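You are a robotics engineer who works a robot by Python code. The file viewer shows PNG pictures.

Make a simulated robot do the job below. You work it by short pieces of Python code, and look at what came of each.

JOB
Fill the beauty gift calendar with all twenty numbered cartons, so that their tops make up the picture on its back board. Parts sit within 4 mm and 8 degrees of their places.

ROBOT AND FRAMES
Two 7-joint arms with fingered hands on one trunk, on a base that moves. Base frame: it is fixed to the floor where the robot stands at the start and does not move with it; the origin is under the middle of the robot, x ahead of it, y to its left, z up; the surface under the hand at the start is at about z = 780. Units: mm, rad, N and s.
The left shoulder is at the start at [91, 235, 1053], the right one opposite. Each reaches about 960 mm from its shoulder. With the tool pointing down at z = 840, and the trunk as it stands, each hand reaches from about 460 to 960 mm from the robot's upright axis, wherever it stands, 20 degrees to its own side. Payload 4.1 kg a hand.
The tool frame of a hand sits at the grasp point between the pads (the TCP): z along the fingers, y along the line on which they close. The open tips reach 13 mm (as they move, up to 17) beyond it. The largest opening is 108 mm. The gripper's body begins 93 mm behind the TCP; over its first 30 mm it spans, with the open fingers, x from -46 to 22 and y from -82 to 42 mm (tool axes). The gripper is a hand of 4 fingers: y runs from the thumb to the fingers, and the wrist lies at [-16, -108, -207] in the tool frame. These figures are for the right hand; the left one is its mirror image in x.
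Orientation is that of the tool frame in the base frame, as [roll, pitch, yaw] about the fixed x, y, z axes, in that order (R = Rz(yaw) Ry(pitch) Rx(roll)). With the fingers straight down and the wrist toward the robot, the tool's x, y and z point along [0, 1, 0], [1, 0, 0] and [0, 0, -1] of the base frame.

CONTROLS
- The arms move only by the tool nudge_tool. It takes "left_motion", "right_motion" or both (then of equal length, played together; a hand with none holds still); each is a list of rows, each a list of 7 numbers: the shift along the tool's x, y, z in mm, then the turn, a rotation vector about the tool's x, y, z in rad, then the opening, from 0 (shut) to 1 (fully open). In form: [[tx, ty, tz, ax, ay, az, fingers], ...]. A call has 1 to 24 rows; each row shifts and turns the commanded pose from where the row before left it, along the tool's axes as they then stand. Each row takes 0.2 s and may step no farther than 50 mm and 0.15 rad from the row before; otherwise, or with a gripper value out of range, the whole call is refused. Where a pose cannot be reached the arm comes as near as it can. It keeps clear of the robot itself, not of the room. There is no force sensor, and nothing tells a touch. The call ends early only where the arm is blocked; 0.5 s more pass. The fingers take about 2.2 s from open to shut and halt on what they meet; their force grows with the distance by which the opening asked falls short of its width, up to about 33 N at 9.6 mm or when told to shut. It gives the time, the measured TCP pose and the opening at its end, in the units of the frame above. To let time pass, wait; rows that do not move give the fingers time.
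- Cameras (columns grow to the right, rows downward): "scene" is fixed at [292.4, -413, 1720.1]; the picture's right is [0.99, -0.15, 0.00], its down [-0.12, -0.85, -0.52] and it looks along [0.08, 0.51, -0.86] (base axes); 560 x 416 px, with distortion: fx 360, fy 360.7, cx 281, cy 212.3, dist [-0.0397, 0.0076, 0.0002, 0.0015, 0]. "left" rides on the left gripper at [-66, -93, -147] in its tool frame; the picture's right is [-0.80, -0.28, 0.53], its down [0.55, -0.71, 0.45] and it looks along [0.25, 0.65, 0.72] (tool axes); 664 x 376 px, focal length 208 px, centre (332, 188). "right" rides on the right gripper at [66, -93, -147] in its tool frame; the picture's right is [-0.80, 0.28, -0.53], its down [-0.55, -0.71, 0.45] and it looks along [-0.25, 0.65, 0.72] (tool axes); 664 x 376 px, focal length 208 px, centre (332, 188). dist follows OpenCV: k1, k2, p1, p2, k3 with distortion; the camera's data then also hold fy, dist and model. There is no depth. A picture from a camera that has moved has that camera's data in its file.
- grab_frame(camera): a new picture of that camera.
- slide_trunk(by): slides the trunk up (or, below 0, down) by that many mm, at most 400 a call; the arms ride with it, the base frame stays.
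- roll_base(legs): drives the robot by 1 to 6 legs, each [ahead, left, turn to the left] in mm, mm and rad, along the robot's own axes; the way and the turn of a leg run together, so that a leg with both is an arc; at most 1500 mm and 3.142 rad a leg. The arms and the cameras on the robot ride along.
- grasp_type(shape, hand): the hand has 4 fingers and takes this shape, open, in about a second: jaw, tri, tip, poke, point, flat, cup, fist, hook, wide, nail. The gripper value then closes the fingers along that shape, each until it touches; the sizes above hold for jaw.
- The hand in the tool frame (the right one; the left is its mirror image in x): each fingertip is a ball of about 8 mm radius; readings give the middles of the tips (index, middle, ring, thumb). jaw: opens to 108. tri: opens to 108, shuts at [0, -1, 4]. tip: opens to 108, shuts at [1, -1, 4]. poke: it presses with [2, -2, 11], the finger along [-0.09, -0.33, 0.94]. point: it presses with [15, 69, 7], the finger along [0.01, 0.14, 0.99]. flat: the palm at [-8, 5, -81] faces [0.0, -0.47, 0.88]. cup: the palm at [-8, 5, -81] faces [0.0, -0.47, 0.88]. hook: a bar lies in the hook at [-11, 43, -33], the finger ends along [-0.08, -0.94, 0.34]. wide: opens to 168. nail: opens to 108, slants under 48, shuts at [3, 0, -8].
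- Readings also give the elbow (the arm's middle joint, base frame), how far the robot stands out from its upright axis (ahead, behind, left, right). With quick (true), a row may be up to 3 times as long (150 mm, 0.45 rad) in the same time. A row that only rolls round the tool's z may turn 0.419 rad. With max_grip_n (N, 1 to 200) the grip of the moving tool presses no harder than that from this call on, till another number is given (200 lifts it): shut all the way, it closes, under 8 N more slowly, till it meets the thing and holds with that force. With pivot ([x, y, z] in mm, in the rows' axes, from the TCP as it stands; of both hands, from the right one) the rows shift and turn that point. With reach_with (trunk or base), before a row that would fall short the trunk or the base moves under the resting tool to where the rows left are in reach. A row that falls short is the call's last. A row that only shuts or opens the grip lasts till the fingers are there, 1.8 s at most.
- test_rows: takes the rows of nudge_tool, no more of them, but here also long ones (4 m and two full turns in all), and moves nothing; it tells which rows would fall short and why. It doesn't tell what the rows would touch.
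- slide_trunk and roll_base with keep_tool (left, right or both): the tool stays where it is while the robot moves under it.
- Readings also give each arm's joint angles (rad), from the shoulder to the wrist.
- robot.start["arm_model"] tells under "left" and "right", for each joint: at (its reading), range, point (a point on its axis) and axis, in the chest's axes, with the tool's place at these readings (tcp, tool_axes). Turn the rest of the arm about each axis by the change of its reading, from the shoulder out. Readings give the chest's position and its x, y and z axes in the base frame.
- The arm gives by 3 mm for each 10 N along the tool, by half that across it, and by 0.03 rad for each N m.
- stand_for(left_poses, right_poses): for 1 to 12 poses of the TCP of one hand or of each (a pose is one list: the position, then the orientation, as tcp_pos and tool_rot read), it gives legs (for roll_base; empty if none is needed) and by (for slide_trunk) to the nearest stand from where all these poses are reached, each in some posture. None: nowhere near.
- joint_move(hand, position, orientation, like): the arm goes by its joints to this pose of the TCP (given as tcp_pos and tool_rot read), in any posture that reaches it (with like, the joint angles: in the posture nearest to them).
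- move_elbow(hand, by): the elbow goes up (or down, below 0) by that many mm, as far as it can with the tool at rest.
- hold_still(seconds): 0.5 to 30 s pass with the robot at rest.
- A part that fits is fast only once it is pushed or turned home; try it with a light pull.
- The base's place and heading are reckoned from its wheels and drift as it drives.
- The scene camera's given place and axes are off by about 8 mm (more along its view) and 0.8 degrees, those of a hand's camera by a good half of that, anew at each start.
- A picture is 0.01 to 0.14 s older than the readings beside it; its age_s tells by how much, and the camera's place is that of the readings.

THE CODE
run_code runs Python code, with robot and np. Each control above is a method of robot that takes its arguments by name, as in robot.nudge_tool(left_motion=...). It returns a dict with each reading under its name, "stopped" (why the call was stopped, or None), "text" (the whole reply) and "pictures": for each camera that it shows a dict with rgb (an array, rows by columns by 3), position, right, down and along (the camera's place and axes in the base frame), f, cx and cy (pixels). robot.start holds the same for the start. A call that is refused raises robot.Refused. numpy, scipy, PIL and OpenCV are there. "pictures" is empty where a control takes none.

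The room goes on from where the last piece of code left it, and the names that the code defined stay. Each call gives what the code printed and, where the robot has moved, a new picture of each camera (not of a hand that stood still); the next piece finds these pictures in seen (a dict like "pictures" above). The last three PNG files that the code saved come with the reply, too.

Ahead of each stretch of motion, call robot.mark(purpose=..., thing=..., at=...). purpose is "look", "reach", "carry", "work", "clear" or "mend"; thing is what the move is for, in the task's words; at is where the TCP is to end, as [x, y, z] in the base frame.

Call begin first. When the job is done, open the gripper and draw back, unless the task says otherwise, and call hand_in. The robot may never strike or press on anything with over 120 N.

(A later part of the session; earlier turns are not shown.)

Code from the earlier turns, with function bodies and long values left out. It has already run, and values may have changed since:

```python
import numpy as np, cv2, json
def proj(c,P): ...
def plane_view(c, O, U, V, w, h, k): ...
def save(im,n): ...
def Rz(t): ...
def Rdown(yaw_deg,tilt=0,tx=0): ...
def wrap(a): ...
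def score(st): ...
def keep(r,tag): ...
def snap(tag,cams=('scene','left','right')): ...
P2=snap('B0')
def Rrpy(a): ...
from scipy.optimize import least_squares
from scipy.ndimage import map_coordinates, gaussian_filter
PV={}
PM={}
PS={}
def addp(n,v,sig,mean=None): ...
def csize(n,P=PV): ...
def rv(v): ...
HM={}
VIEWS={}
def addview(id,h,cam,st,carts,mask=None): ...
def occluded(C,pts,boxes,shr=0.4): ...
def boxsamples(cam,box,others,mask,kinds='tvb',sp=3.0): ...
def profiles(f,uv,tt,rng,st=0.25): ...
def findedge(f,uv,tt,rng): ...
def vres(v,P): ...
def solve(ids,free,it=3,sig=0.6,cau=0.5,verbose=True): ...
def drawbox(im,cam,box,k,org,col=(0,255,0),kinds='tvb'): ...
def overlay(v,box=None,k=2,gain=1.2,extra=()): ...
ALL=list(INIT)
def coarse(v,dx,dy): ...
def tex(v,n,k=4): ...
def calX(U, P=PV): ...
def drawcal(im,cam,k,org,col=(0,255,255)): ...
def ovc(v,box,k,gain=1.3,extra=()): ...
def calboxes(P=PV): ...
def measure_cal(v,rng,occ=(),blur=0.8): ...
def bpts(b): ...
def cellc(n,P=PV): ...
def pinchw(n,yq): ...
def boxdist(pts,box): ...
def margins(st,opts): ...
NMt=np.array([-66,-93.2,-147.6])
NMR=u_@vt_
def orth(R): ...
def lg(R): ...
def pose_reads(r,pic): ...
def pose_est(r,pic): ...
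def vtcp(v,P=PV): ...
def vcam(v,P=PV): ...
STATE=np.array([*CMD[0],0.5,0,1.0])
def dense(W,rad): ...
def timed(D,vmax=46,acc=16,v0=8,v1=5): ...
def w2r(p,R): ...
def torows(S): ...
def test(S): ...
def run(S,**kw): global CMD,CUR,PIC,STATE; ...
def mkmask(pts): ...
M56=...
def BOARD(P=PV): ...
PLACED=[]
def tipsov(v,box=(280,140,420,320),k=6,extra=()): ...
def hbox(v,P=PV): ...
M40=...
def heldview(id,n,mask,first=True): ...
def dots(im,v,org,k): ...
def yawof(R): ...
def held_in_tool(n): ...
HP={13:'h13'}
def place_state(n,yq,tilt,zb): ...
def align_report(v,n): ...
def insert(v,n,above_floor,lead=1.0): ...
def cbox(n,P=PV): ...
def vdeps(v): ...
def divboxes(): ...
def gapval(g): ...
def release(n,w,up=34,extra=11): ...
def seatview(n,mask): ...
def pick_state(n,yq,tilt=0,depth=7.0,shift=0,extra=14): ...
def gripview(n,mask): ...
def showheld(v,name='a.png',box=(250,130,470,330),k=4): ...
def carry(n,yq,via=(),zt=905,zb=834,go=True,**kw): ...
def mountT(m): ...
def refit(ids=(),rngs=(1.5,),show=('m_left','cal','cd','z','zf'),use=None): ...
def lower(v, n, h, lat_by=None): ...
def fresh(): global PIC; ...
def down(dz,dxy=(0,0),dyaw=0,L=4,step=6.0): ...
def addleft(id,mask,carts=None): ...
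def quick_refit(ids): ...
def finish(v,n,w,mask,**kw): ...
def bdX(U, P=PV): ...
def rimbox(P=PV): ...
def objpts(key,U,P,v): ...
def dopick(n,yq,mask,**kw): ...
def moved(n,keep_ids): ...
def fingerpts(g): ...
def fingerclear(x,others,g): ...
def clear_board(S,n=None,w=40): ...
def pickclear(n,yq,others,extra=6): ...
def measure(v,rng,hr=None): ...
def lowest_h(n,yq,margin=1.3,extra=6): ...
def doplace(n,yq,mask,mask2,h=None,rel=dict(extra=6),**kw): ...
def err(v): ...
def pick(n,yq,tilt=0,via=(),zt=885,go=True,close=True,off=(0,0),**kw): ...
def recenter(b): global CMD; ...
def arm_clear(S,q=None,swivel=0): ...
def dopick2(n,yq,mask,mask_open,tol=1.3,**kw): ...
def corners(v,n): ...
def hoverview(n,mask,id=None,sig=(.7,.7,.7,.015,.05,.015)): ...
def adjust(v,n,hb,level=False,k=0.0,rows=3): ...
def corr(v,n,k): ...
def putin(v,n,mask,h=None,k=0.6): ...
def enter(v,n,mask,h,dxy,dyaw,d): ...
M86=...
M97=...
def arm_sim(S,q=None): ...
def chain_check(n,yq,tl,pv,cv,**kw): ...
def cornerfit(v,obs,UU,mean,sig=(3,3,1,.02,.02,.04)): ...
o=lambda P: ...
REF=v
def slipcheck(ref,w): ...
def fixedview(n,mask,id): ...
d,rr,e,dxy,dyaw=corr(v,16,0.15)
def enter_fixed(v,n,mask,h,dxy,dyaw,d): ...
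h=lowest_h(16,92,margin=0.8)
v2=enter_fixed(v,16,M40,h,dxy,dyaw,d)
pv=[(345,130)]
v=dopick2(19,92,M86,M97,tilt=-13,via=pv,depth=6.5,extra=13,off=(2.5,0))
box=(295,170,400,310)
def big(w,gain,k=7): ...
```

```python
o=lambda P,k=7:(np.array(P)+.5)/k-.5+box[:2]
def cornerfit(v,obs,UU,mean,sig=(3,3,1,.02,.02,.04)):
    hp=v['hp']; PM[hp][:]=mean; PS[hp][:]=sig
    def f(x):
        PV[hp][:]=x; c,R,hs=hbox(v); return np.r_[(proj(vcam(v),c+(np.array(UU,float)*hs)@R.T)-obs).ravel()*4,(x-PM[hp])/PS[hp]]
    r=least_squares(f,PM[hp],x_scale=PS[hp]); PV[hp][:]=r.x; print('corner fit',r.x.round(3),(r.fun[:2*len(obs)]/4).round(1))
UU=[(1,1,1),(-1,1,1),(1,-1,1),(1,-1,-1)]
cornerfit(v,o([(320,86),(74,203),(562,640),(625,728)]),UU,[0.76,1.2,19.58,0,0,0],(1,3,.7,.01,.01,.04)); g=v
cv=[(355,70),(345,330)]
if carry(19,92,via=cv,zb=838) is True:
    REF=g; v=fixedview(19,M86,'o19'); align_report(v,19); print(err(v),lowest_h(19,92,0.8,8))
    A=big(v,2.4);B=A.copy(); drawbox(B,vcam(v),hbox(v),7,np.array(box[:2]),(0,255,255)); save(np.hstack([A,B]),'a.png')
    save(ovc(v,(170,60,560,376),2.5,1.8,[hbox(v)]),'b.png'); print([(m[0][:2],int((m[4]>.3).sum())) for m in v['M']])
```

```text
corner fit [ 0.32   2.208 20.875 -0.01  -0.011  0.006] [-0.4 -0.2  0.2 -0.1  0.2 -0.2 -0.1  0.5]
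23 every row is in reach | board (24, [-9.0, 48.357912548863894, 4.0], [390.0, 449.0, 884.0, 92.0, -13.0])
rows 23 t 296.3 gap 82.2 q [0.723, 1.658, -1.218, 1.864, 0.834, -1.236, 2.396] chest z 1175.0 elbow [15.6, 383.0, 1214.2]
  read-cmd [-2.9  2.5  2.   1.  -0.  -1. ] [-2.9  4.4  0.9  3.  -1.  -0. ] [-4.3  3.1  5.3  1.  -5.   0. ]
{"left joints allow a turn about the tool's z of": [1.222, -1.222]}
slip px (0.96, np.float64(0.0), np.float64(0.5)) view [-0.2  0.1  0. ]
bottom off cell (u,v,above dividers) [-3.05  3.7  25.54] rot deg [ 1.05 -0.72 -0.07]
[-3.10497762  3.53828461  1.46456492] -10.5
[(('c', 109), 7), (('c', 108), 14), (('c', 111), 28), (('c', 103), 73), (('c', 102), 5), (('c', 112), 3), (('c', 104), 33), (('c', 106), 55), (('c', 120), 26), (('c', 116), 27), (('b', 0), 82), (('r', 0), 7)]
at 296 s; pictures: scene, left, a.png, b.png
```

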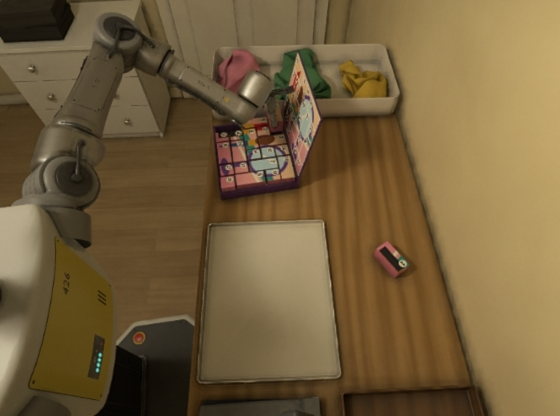

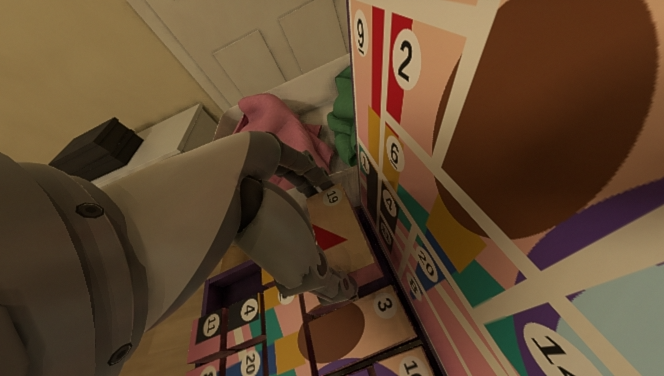

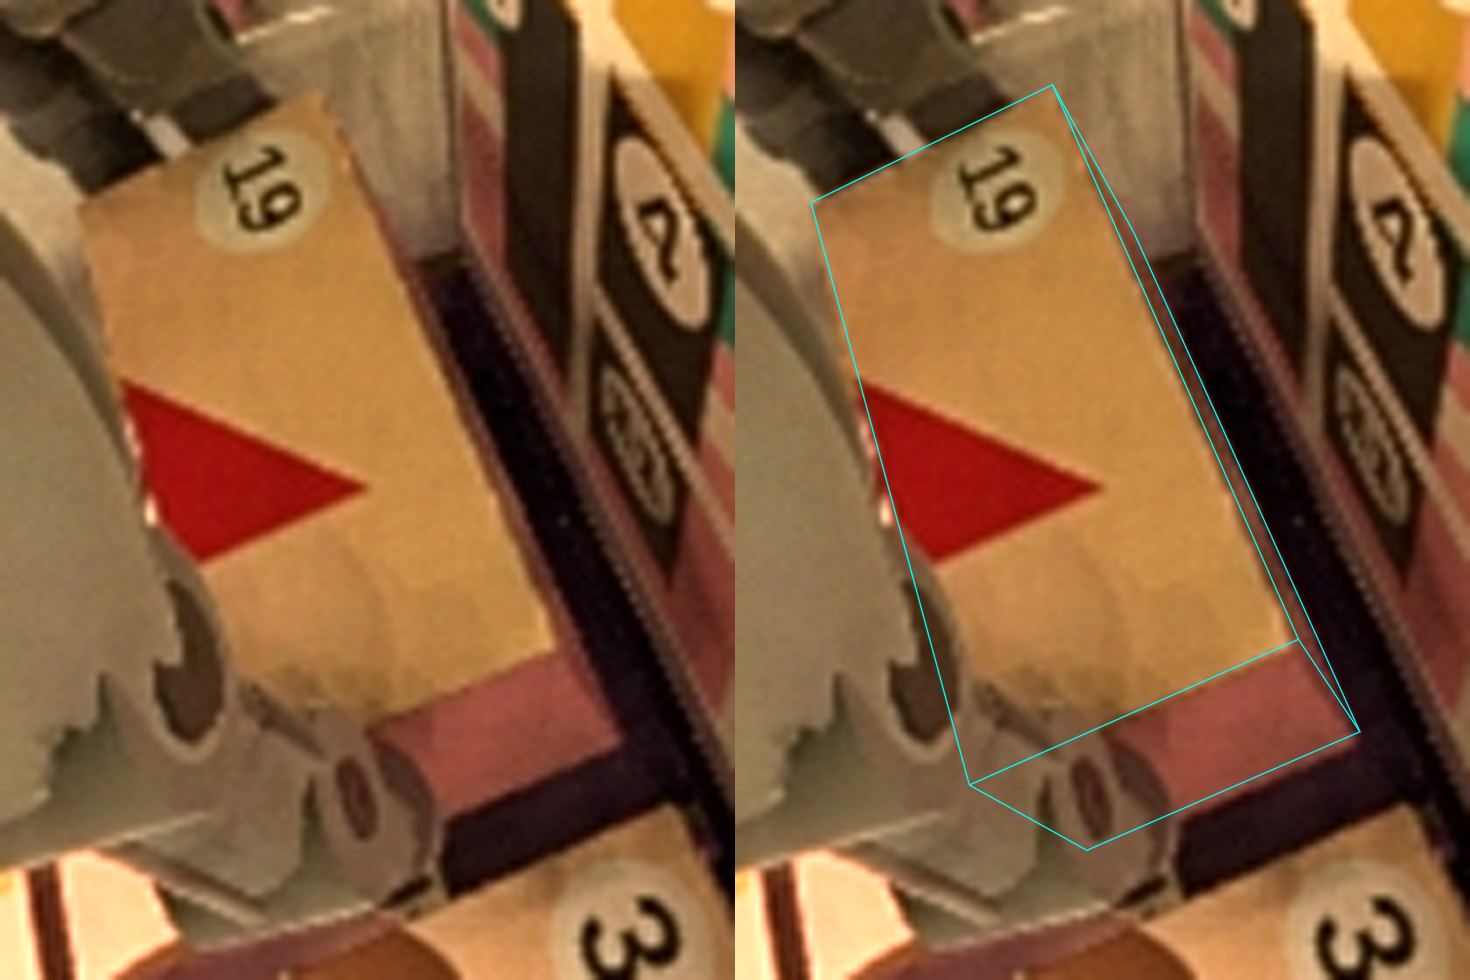

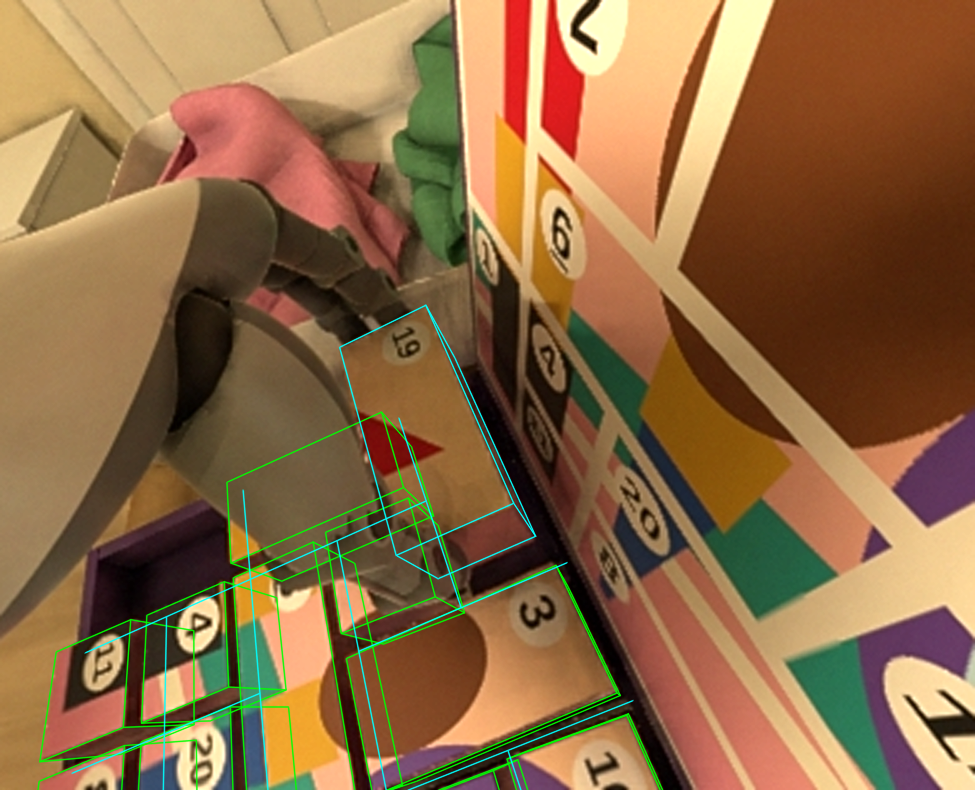

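```python
addp('h19_o',PV['h19'],[1,1,1,.02,.02,.02]); v['hp']=HP[19]='h19_o'
cornerfit(v,o([(319,91),(77,206),(556,648),(619,744)]),UU,PV['h19'].copy(),(1,1.5,.8,.03,.03,.02)); REF=v
d,rr,e,dxy,dyaw=corr(v,19,0.3); print(e,dxy,dyaw); corners(v,19)
down(d[2]-4.2,dxy,dyaw,L=5,step=5.0)
v=fixedview(19,M86,'p19'); d,rr,e,dxy,dyaw=corr(v,19,0.15); print(e,dxy,dyaw); corners(v,19)
A=big(v,2.6);B=A.copy(); drawbox(B,vcam(v),hbox(v),7,np.array(box[:2]),(0,255,255)); drawcal(B,vcam(v),7,np.array(box[:2]),(0,255,0)); save(np.hstack([A,B]),'a.png')
```

```text
corner fit [ 1.053  1.484 20.891  0.004 -0.006  0.013] [ 0.  0. -0. -0. -0.  0.  0. -0.]
bottom off cell (u,v,above dividers) [-3.86  2.7  25.36] rot deg [ 0.34 -0.46 -0.69]
[-2.9836831   3.64115081  1.46456492] [ 3.00871999 -1.63491944] 0.6942311566052274
[ 1.  1. -1.] [16.5 45.3 25.8]
[1. 1. 1.] [16.2 45.1 69.8]
[ 1. -1. -1.] [ 15.5 -40.4  25.3]
[ 1. -1.  1.] [ 15.1 -40.7  69.3]
[-1.  1. -1.] [-23.2  45.8  25.5]
[-1.  1.  1.] [-23.5  45.5  69.5]
[-1. -1. -1.] [-24.2 -39.9  24.9]
[-1. -1.  1.] [-24.6 -40.2  69. ]
rows 5 t 298.6 gap 82.7 q [0.705, 1.614, -1.223, 1.841, 0.805, -1.241, 2.431] chest z 1175.0 elbow [26.3, 380.6, 1202.1]
  read-cmd [-1.1 -0.9  1.4  1.  -2.   3. ] [-2.7  0.9  0.6  1.  -2.   1. ] [-3.1 -0.7  5.4 -0.  -7.   1. ]
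{"left joints allow a turn about the tool's z of": [6.283, -1.222]}
slip px (0.98, np.float64(0.25), np.float64(0.0)) view [-0.4  0.6  0.3]
bottom off cell (u,v,above dividers) [-0.13 -1.8   4.05] rot deg [ 0.36 -0.5   0.23]
[-2.26478456  0.69667572  1.30697738] [-0.19461234  1.9408981 ] -0.23235610215554653
[ 1.  1. -1.] [19.5 41.1  4.5]
[1. 1. 1.] [19.2 40.9 48.5]
[ 1. -1. -1.] [ 19.9 -44.6   3.9]
[ 1. -1.  1.] [ 19.5 -44.9  47.9]
[-1.  1. -1.] [-20.1  41.    4.1]
[-1.  1.  1.] [-20.5  40.7  48.1]
[-1. -1. -1.] [-19.8 -44.7   3.6]
[-1. -1.  1.] [-20.2 -45.   47.6]
at 299 s; pictures: scene, left, a.png
```

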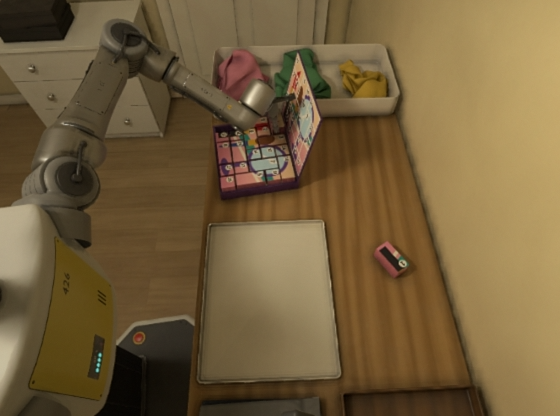

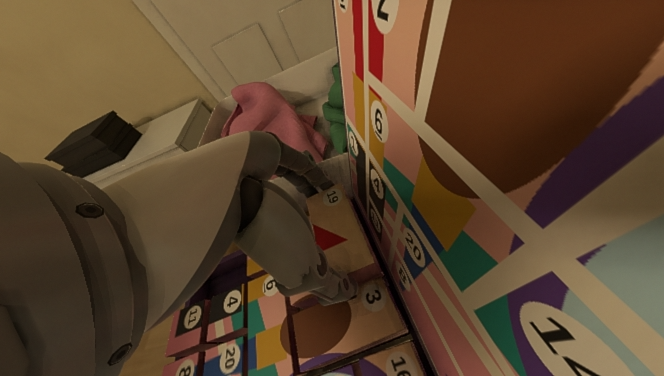

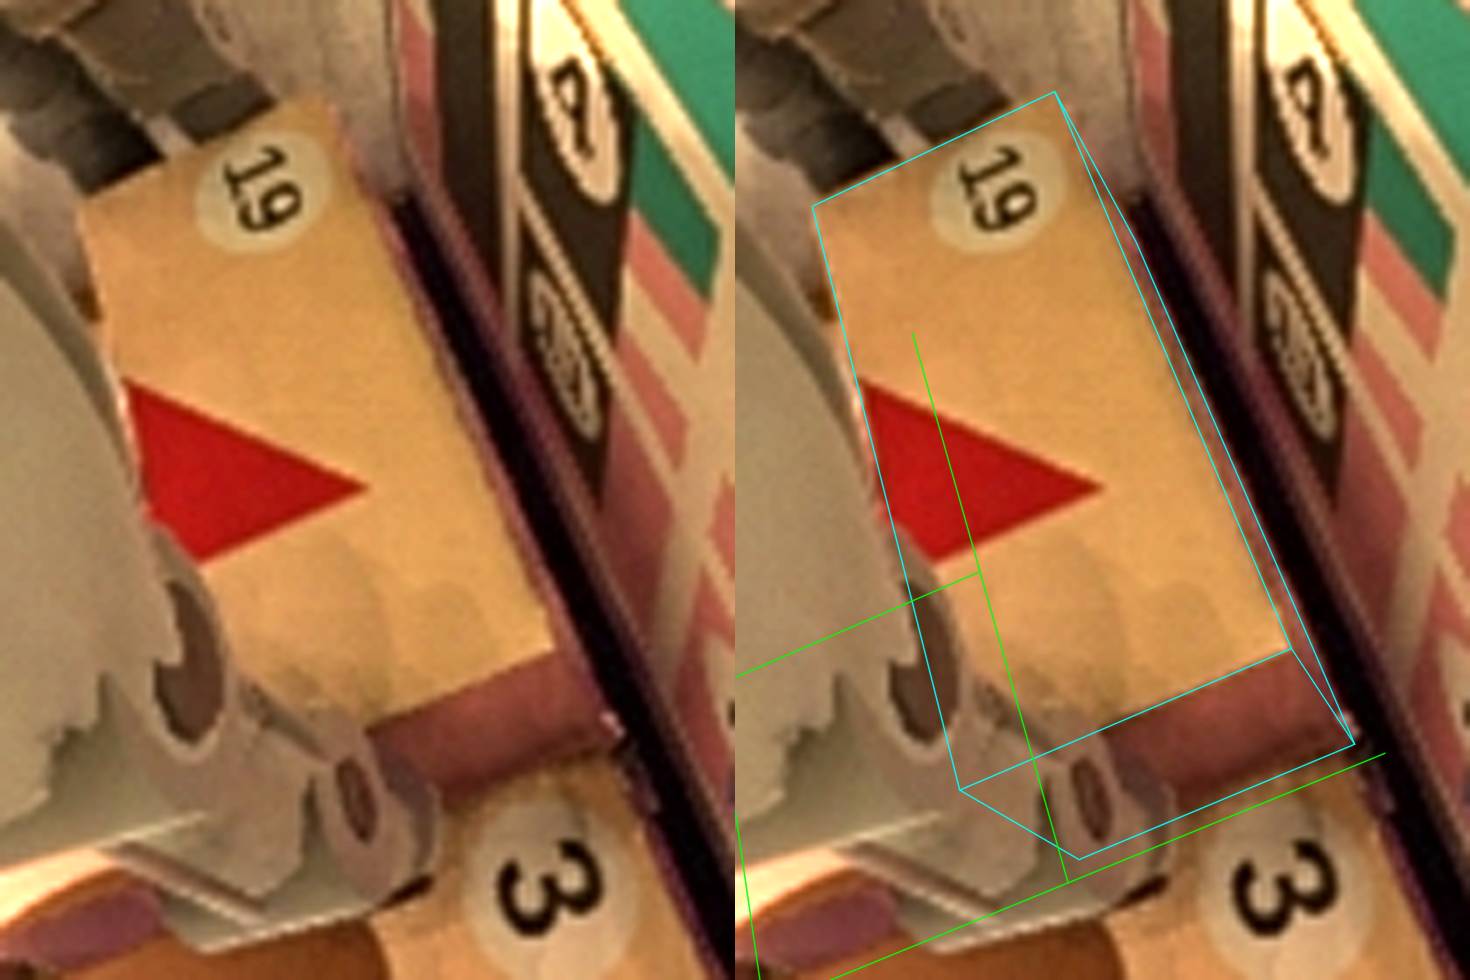

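```python
S=[]; q=Rz(PV['cal'][2])@[0,1.4,0]
for z in(0.8,2.0): x=STATE.copy(); x[:2]+=q[:2]; x[3]-=0.2; x[2]-=z; S.append(x)
run(S)
v=fixedview(19,M86,'q19'); d,rr,e,dxy,dyaw=corr(v,19,0.0); print(e,dxy,dyaw)
if np.abs(d[:2]).max()<1.0 and v['fit'][1]>0.5:
    h=lowest_h(19,92,0.8,8); print(h); v2=enter_fixed(v,19,M86,h,dxy*0.6,0,d); print(finish(v2,19,86,M97,extra=8,up=22))
```

```text
rows 2 t 299.5 gap 83.2 q [0.702, 1.611, -1.225, 1.836, 0.801, -1.237, 2.431] chest z 1175.0 elbow [26.0, 380.5, 1201.7]
  read-cmd [-1.2 -1.2  1.8  1.  -2.   6. ] [-2.4  0.6  1.1  3.  -1.   4. ] [-3.2 -1.   5.   1.  -6.   4. ]
{"left joints allow a turn about the tool's z of": [6.283, -1.222]}
slip px (0.97, np.float64(0.5), np.float64(0.0)) view [-0.3  0.5  0.2]
bottom off cell (u,v,above dividers) [ 0.03 -0.87  2.35] rot deg [ 0.41 -0.52  0.24]
[-2.12509296  0.20111613  1.60613436] [-0.00752606  0.90295076] -0.2393788327242323
-10.5
rows 4 t 300.8 gap 83.2 q [0.684, 1.593, -1.229, 1.819, 0.784, -1.222, 2.442] chest z 1175.0 elbow [23.9, 377.4, 1191.7]
  read-cmd [-1.   0.9  1.3 -1.  -2.   4. ] [-3.4  0.7  2.8  2.  -1.   6. ] [-4.  -1.   4.5 -2.  -5.   4. ]
{"left joints allow a turn about the tool's z of": [6.283, -1.222]}
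slip px (0.96, np.float64(0.5), np.float64(0.0)) view [-0.3 -0.2 -0.4]
bottom off cell (u,v,above dividers) [ -0.37   0.13 -10.53] rot deg [ 0.33 -0.53  0.21]
err [-2.56  0.63  1.58] ok True
rows 3 t 302.6 gap 97.3 q [0.702, 1.625, -1.21, 1.847, 0.813, -1.246, 2.421] chest z 1175.0 elbow [21.8, 381.0, 1206.3]
  read-cmd [-1.7  0.   2.4  1.  -2.   4. ] [-3.   1.2  1.1  3.  -3.   3. ] [-4.5 -0.8  5.   2.  -6.   5. ]
{"left joints allow a turn about the tool's z of": [6.283, -1.222]}
med res 0.216
seat 19 off [-0.3 -1.1] yaw 1.1 dz 0.5 +- 0.6
True
at 303 s; pictures: scene, left, b.png, c.png
```

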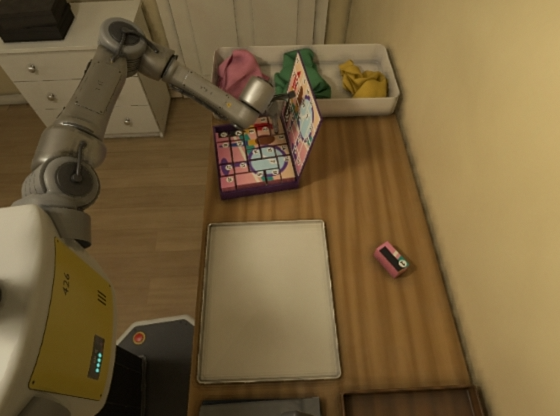

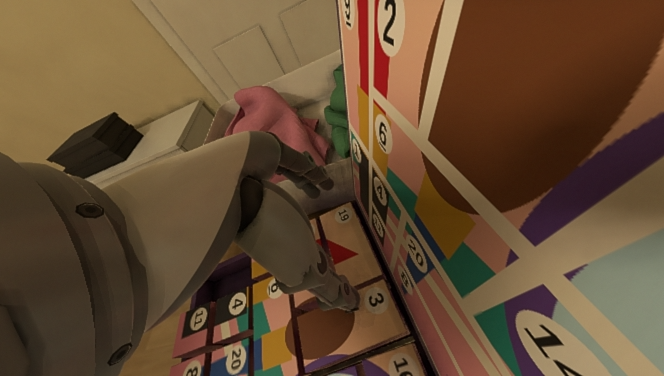

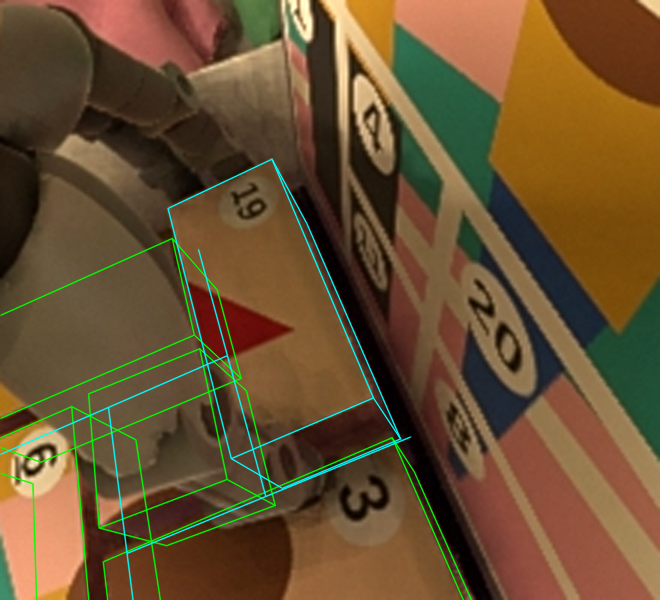

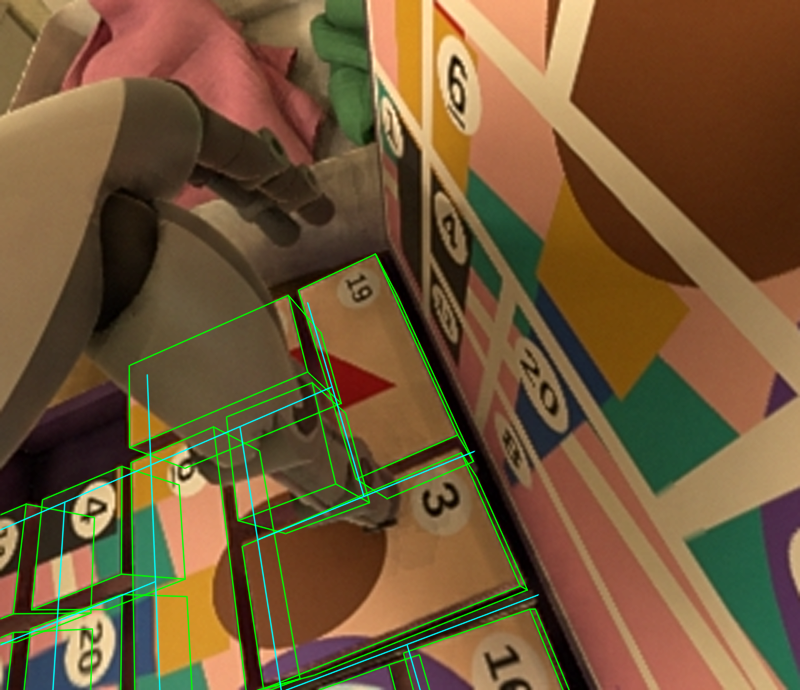

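```python
refit(['o19','p19','i19','s19'],show=('stA','cal','zf'))
chain_check(1,92,0,[(340,340),(385,110)],[(395,90,905,50),(330,300,905,78)],depth=6.5)
chain_check(1,2,0,[(335,340),(365,100)],[(345,80)],depth=6.5,extra=13)
```

```text
med res 0.154
stA [-2.0708  1.2733  0.0012] [0.1413 0.152  0.0003]
cal [305.8762 356.3602   0.0338] [0.1105 0.1064 0.0004]
zf [788.9946] [0.6053]
19 [640.2 -68.6 822.2  26.    0.    0.5] every row is in reach | board (9, [-9.0, 79.77777777777777, -24.0], [384.0, 138.0, 885.0, 60.0, -7.0]) | near {}
  arm: board (75, 'j7', [389.0, 441.0, 878.0, 92.0]) lowest (935, 'j7', [566.0, -87.0, 985.0]) joint margin (0.13, 4) end q [ 1.19  0.61 -1.4   1.38  0.69 -1.28  1.66]
  carry 21 (36, [-9.0, 50.346581623555565, -24.0], [374.0, 159.0, 905.0, 59.0, 0.0])
  arm: board (125, 'j7', [340.0, 264.0, 905.0, 73.0]) lowest (951, 'j7', [565.0, -87.0, 1001.0]) joint margin (0.14, 4) end q [ 0.56  1.85 -1.35  2.05  0.83 -1.14  2.4 ]
   every row is in reach
23 [639.7 -69.9 822.2 -64.    0.    0.9] every row is in reach | board (5, [9.0, 86.35872596572784, -24.0], [357.0, 163.0, 885.0, 24.0, -7.0]) | near {}
  arm: board (77, 'j7', [389.0, 442.0, 879.0, 91.0]) lowest (935, 'j7', [621.0, 5.0, 985.0]) joint margin (0.1, 4) end q [ 1.26  0.68 -1.33  1.07  1.9  -0.82 -0.68]
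  carry 22 (60, [9.0, 77.35872596572784, -24.0], [305.0, 220.0, 905.0, -21.0, 0.0])
  arm: board (69, 'j6', [505.0, -1.0, 905.0, -50.0]) lowest (950, 'j7', [621.0, 5.0, 1000.0]) joint margin (0.1, 4) end q [ 0.87  1.99 -1.71  1.86  2.15 -0.09 -0.38]
   every row is in reach
at 303 s; pictures: scene
```

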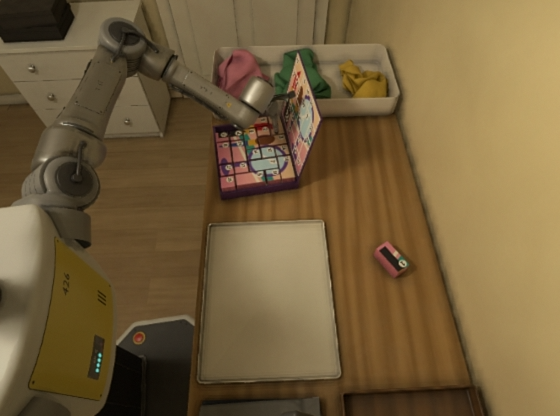

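```python
v=dopick2(1,92,M40,M56,via=[(338,340),(372,85)],depth=6.5)
if v and v['ok']:
    doplace(1,92,M40,M56,via=[(390,85,905,50),(328,300,905,78)])
```

```text
19 [640.2 -68.6 822.2  26.    0.    0.5] every row is in reach | board (17, [-66.0, -93.0, -147.0], [393.0, 449.0, 866.0, 93.0, -13.0]) | near {}
rows 19 t 307.5 gap 53.8 q [1.192, 0.621, -1.405, 1.403, 0.682, -1.295, 1.674] chest z 1178.4 elbow [293.7, 136.6, 1091.1]
  read-cmd [-2.1  0.5 -0.2  6.  -3.   3. ] [-2.3  2.2  0.9  7.  -3.   2. ] [-5.6  0.9  4.5  5.  -6.   3. ]
{"left joints allow a turn about the tool's z of": [1.047, -1.047]}
[[-8.5, 35.3, 4.0], [8.7, 34.1, 4.0], [27.6, -8.6, -60.0], [2.9, -35.2, 2.7]]
err open [-1.17  1.17  0.59] [ 6. -3.  3.]
rows 1 t 308.8 gap 36.9 q [1.192, 0.621, -1.405, 1.403, 0.682, -1.295, 1.674] chest z 1178.4 elbow [293.7, 136.6, 1091.1]
  read-cmd [-2.1  0.3 -0.1  6.  -3.   3. ] [-2.4  2.   1.   7.  -3.   1. ] [-5.7  1.   4.5  5.  -6.   3. ]
{"left joints allow a turn about the tool's z of": [1.047, -1.047]}
[[-9.1, 24.2, 3.7], [9.0, 24.3, 3.6], [26.8, -7.1, -60.9], [2.0, -27.3, 2.8]]
med res 0.129
in hand [-2.13  0.35 19.91] -> [-1.651 -0.997 20.219  0.004 -0.016  0.006] view [ 0.  0.  0. -0.  0.  0.]
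err [-2.22  1.19  0.42] grip ok True
20 every row is in reach | board (41, [-9.0, 50.346581623555565, -24.0], [367.0, 165.0, 905.0, 60.0, 0.0])
rows 20 t 314.1 gap 34.3 q [0.581, 1.934, -1.307, 2.105, 0.902, -1.166, 2.36] chest z 1175.9 elbow [-56.0, 373.2, 1293.1]
  read-cmd [-1.2  1.   2.2  1.   0.   5. ] [-3.   0.9  2.  -1.  -1.   5. ] [-5.3  0.5  3.6  0.  -5.   5. ]
{"left joints allow a turn about the tool's z of": [1.222, -1.047]}
slip [-0.067 -0.073  0.572  0.013  0.001  0.001] view [-0.3  0.3 -0.3] fit (118, 0.87)
h -12.5
bottom off cell (u,v,above dividers) [-2.15  1.01 21.  ] rot deg [-1.28 -1.22  0.16]
err [-2.29  1.34  1.76] corr [ 0.85 -0.27] -0.16
rows 4 t 315.4 gap 34.3 q [0.565, 1.895, -1.316, 2.084, 0.871, -1.162, 2.386] chest z 1176.0 elbow [-48.9, 377.9, 1279.4]
  read-cmd [-1.2  0.3  1.3  1.   0.   7. ] [-1.1  1.6  1.   1.  -0.   7. ] [-3.  -0.8  2.5 -1.  -6.   7. ]
{"left joints allow a turn about the tool's z of": [1.047, -1.047]}
slip [-0.033 -0.009 -0.108 -0.001 -0.001 -0.001] view [ 0.2 -0.7 -0.2] fit (100, 0.8)
bottom off cell (u,v,above dividers) [ 0.14 -0.28  3.24] rot deg [-1.21 -1.3   0.22]
err [-0.92  0.29  0.89] corr [-0.21  0.27] -0.22
rows 5 t 316.9 gap 34.3 q [0.545, 1.873, -1.328, 2.072, 0.838, -1.145, 2.405] chest z 1176.0 elbow [-47.0, 377.8, 1275.1]
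  read-cmd [-1.1 -1.8  0.6 -1.  -1.   1. ] [-3.8 -0.7  1.7 -0.  -0.   1. ] [-4.6 -1.8  3.4 -2.  -5.   2. ]
{"left joints allow a turn about the tool's z of": [1.047, -1.047]}
slip [-0.17  -0.051 -0.012  0.001 -0.02   0.017] view [0.3 0.3 0.5] fit (79, 0.84)
bottom off cell (u,v,above dividers) [ -0.69  -1.34 -11.7 ] rot deg [-1.36 -2.44 -1.27]
err [-2.1  -0.94  1.66] ok True
rows 3 t 318.8 gap 45.2 q [0.562, 1.913, -1.306, 2.093, 0.88, -1.157, 2.37] chest z 1175.9 elbow [-53.9, 376.0, 1288.6]
  read-cmd [-1.5 -0.9  0.6  1.  -1.   1. ] [-2.7  0.3  1.8  2.   2.   3. ] [-4.5 -0.4  2.3 -1.  -4.   3. ]
{"left joints allow a turn about the tool's z of": [1.047, -1.047]}
med res 0.215
seat 1 off [ 1.  -0.9] yaw -0.1 dz -0.1 +- 1.3
placed 1 True
at 319 s; pictures: scene, left, a.png, b.png, c.png
```

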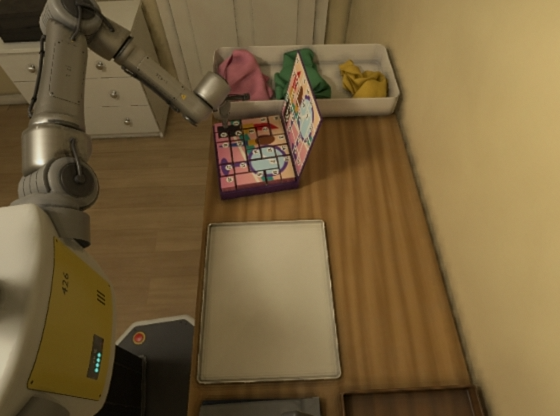

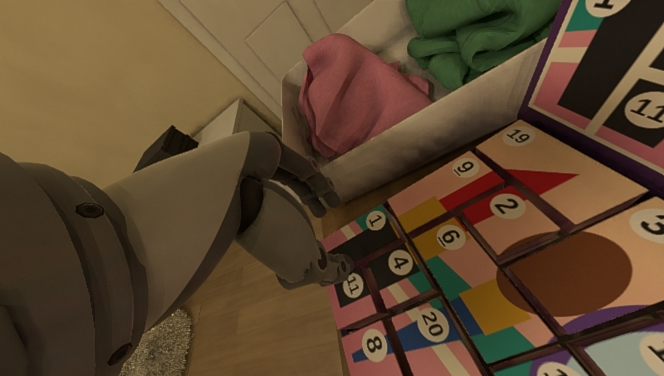

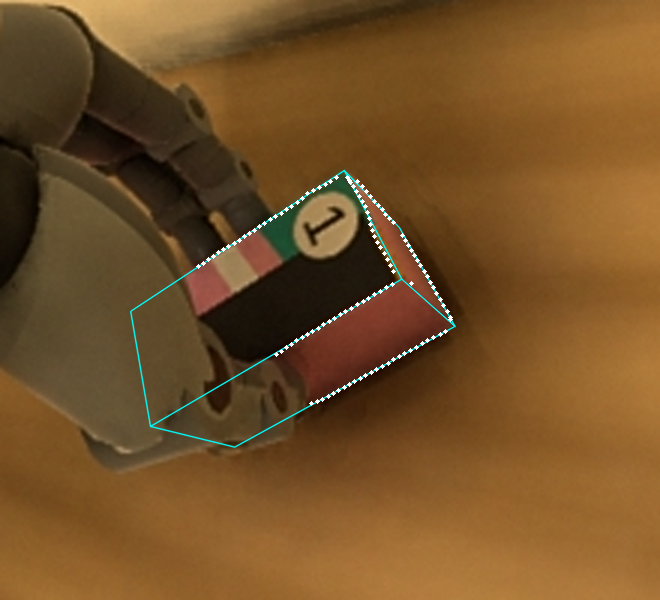

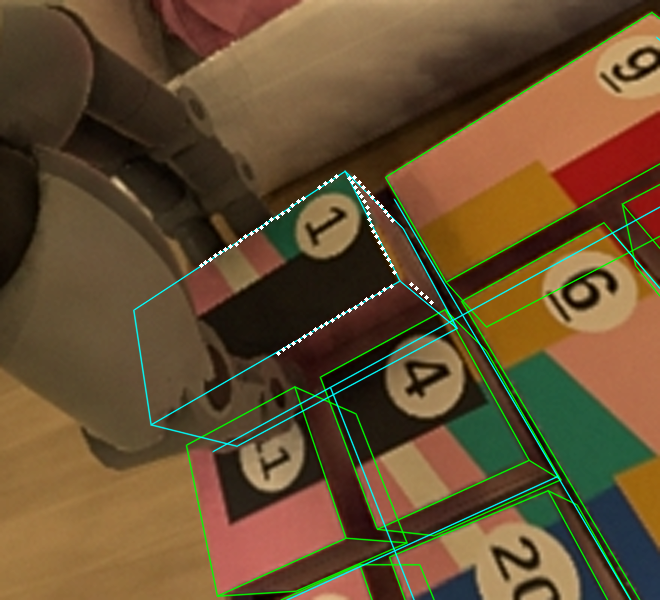

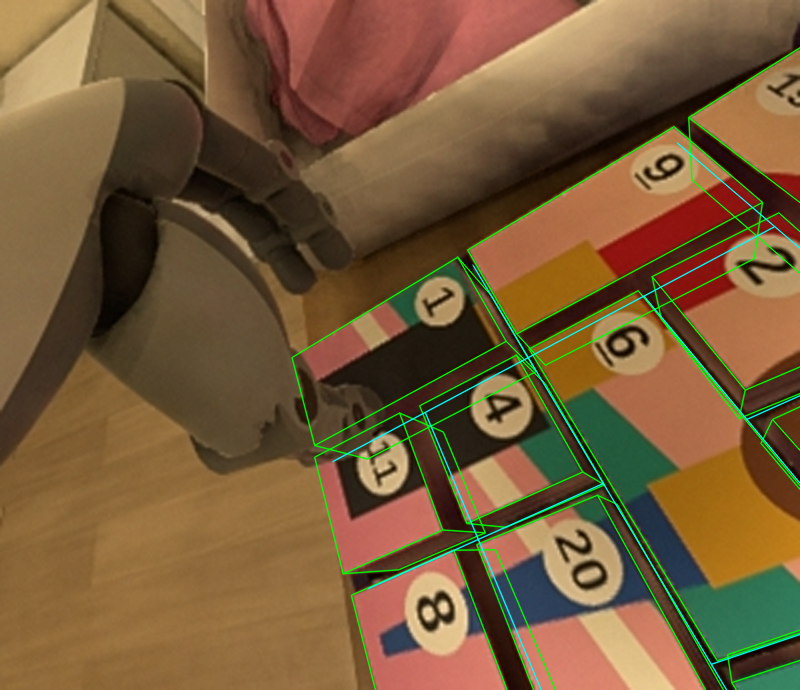

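```python
def vis(x):
    R=Rdown(x[3],x[4]); c=dict(PIC); c['position']=x[:3]+R@NMt; c['right'],c['down'],c['along']=(R@NMR).T
    uv=proj(c,[cellc(n)+[0,0,21] for n in ALL]); i=np.clip(uv.round().astype(int),0,[663,375])
    return int(((uv[:,0]>15)&(uv[:,0]<650)&(uv[:,1]>15)&(uv[:,1]<360)&~HM['left'][i[:,1],i[:,0]]).sum())
best=[]
for x in(170,200):
  for y in(480,510):
    for yaw in(30,45,60,75,92):
        e=np.array([x,y,985,yaw,0,1.0]); best.append((vis(e),yaw,x,y))
print(sorted(best,reverse=True)[:8])
for nv,yaw,x,y in sorted(best,reverse=True)[:8]:
    e=np.array([x,y,985,yaw,0,1.0]); a=STATE.copy(); a[2]+=50; a[5]=0.7; S=timed(dense([STATE,a,e],30)); t=test(S); print(e,t)
    if t.startswith('every'): break
assert t.startswith('every'); arm_sim(S)
robot.mark(purpose='clear',thing='beauty gift calendar',at=[float(k) for k in e[:3]]); run(S)
v=addleft('end',HM['left'])
for rng in(3,2): measure(v,rng); solve(['end'],['v_end'],it=2,cau=rng/3)
for n in PLACED: PS['c%d'%n][:]=[4,4,.15,4]
refit(['s1','end'],(1.5,1.5),show=('cal','zf'))
for n in sorted(PLACED):
    c=PV['c%d'%n]; print(n-100,(Rz(PV['cal'][2]).T@np.r_[c[:2]-cellc(n)[:2],0])[:2].round(1),'yaw',np.degrees(c[2]-PV['cal'][2]).round(1),'top z',(PV['zf'][0]+c[3]+PV['dim'][2]).round(1))
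Rc=Rz(PV['cal'][2]); O=calX([[0,0,130,153,22]])[0]
im=np.clip(plane_view(vcam(v),O,-Rc[:,1],-Rc[:,0],306,260,3)*1.5,0,255).astype(np.uint8); save(im,'a.png')
cs=vcam(VIEWS['S']); cs['rgb']=robot.grab_frame(camera='scene')['pictures']['scene']['rgb']
save(np.clip(plane_view(cs,O,-Rc[:,1],-Rc[:,0],306,260,2.5)*1.3,0,255).astype(np.uint8),'b.png')
dd=np.abs(cs['rgb'].astype(int)-P2['scene']['rgb'].astype(int)).max(2); save(np.hstack([P2['scene']['rgb'],cs['rgb']]),'c.png')
```

```text
[(19, 30, 200, 480), (19, 30, 170, 480), (18, 30, 170, 510), (17, 45, 200, 480), (17, 45, 170, 480), (17, 30, 200, 510), (15, 60, 170, 480), (14, 60, 200, 480)]
[200. 480. 985.  30.   0.   1.] every row is in reach
  arm: board (192, 'j6', [232.0, 470.0, 882.0, 92.0]) lowest (996, 'j7', [218.0, 394.0, 1046.0]) joint margin (0.23, 2) end q [ 0.49  2.34 -1.45  2.06  0.62 -0.09  1.59]
rows 11 t 321.5 gap 104.8 q [0.532, 2.347, -1.475, 2.082, 0.665, -0.108, 1.531] chest z 1176.3 elbow [-139.3, 303.7, 1407.9]
  read-cmd [-3.3 -1.   2.1  7.   2.  -1. ] [-2.7  0.1  0.   7.   1.  -2. ] [-6.6 -1.   2.8  5.  -1.  -1. ]
{"left joints allow a turn about the tool's z of": [6.109, -2.269]}
med res 0.179
med res 0.172
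med res 0.154
med res 0.153
cal [305.8798 356.3534   0.0337] [0.1138 0.1093 0.0004]
zf [788.8699] [1.0362]
1 [ 0.5 -0.5] yaw -0.2 top z 832.2
2 [-0.7  0.5] yaw -1.7 top z 833.0
3 [-0.6 -0.9] yaw 0.8 top z 833.2
4 [ 1.3 -0.4] yaw -0.6 top z 833.0
5 [-0.8  1.2] yaw 0.3 top z 833.2
6 [ 0.  -0.9] yaw -0.1 top z 833.1
7 [ 0.6 -0.8] yaw -0.6 top z 833.3
8 [-0.1  1. ] yaw -0.3 top z 833.1
9 [-0.6 -0.8] yaw -0.5 top z 833.1
10 [-0.7  0.2] yaw -1.0 top z 833.2
11 [-0.7  1.2] yaw -0.8 top z 832.9
12 [ 0.3 -0. ] yaw -0.4 top z 833.3
13 [0.2 0.3] yaw -0.6 top z 833.2
14 [0.3 1.2] yaw -0.1 top z 833.2
15 [-0.9  1.4] yaw 0.1 top z 833.2
16 [-1.   0.9] yaw -1.6 top z 833.1
17 [ 1.1 -0.5] yaw 0.8 top z 833.1
18 [0.6 1. ] yaw -0.6 top z 832.7
19 [-0.6 -1.1] yaw 0.8 top z 832.8
20 [ 0.5 -0.7] yaw -1.4 top z 833.2
at 321 s; pictures: scene, left, a.png, b.png, c.png
```

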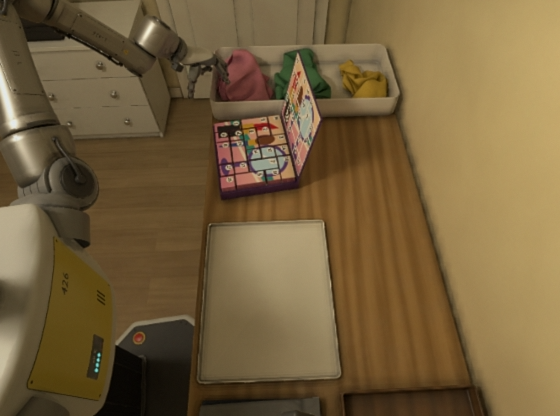

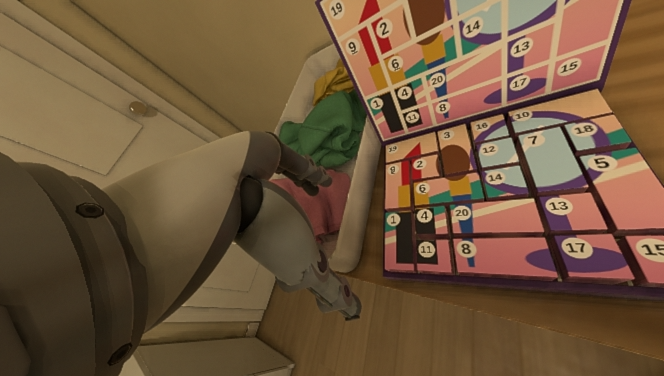

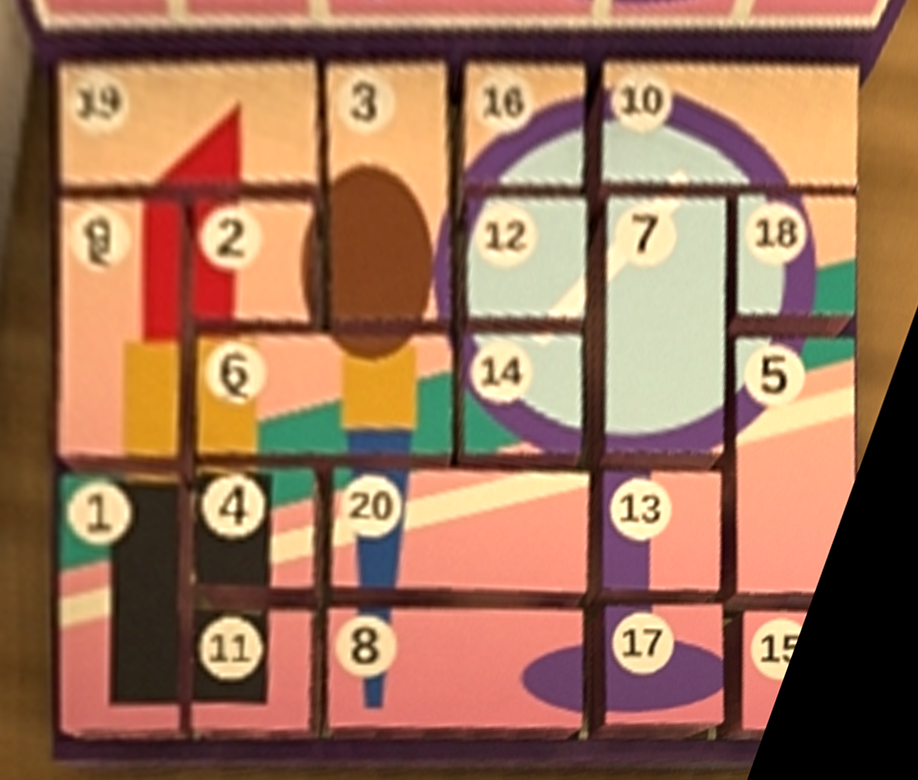

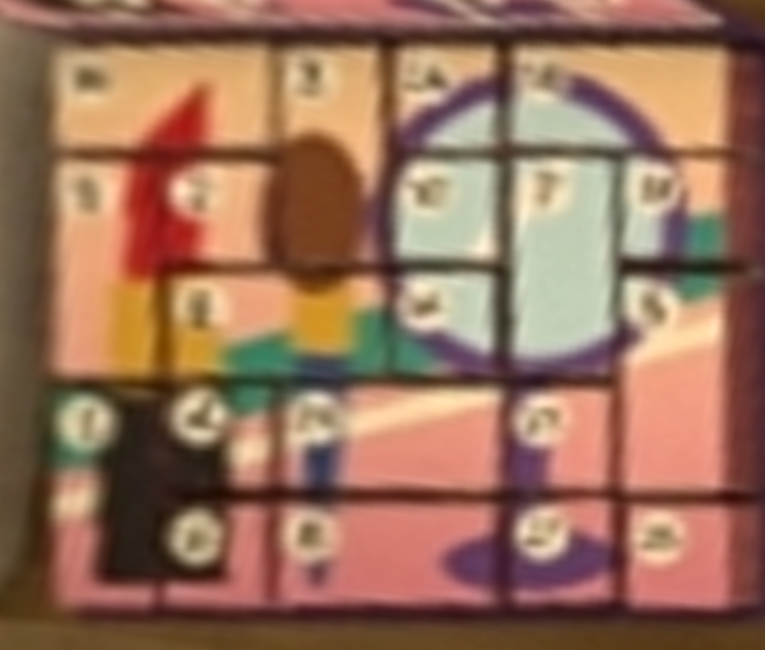

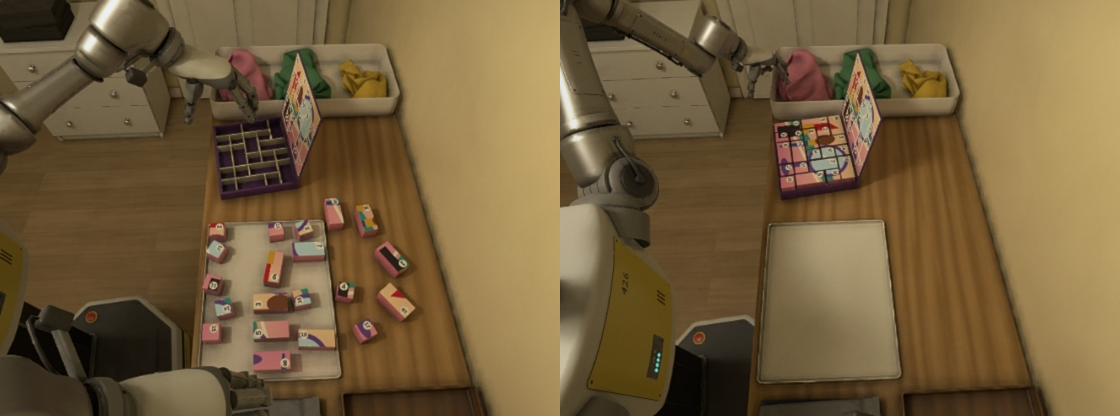

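Request:
hand_in()

```text
Handed in.
```

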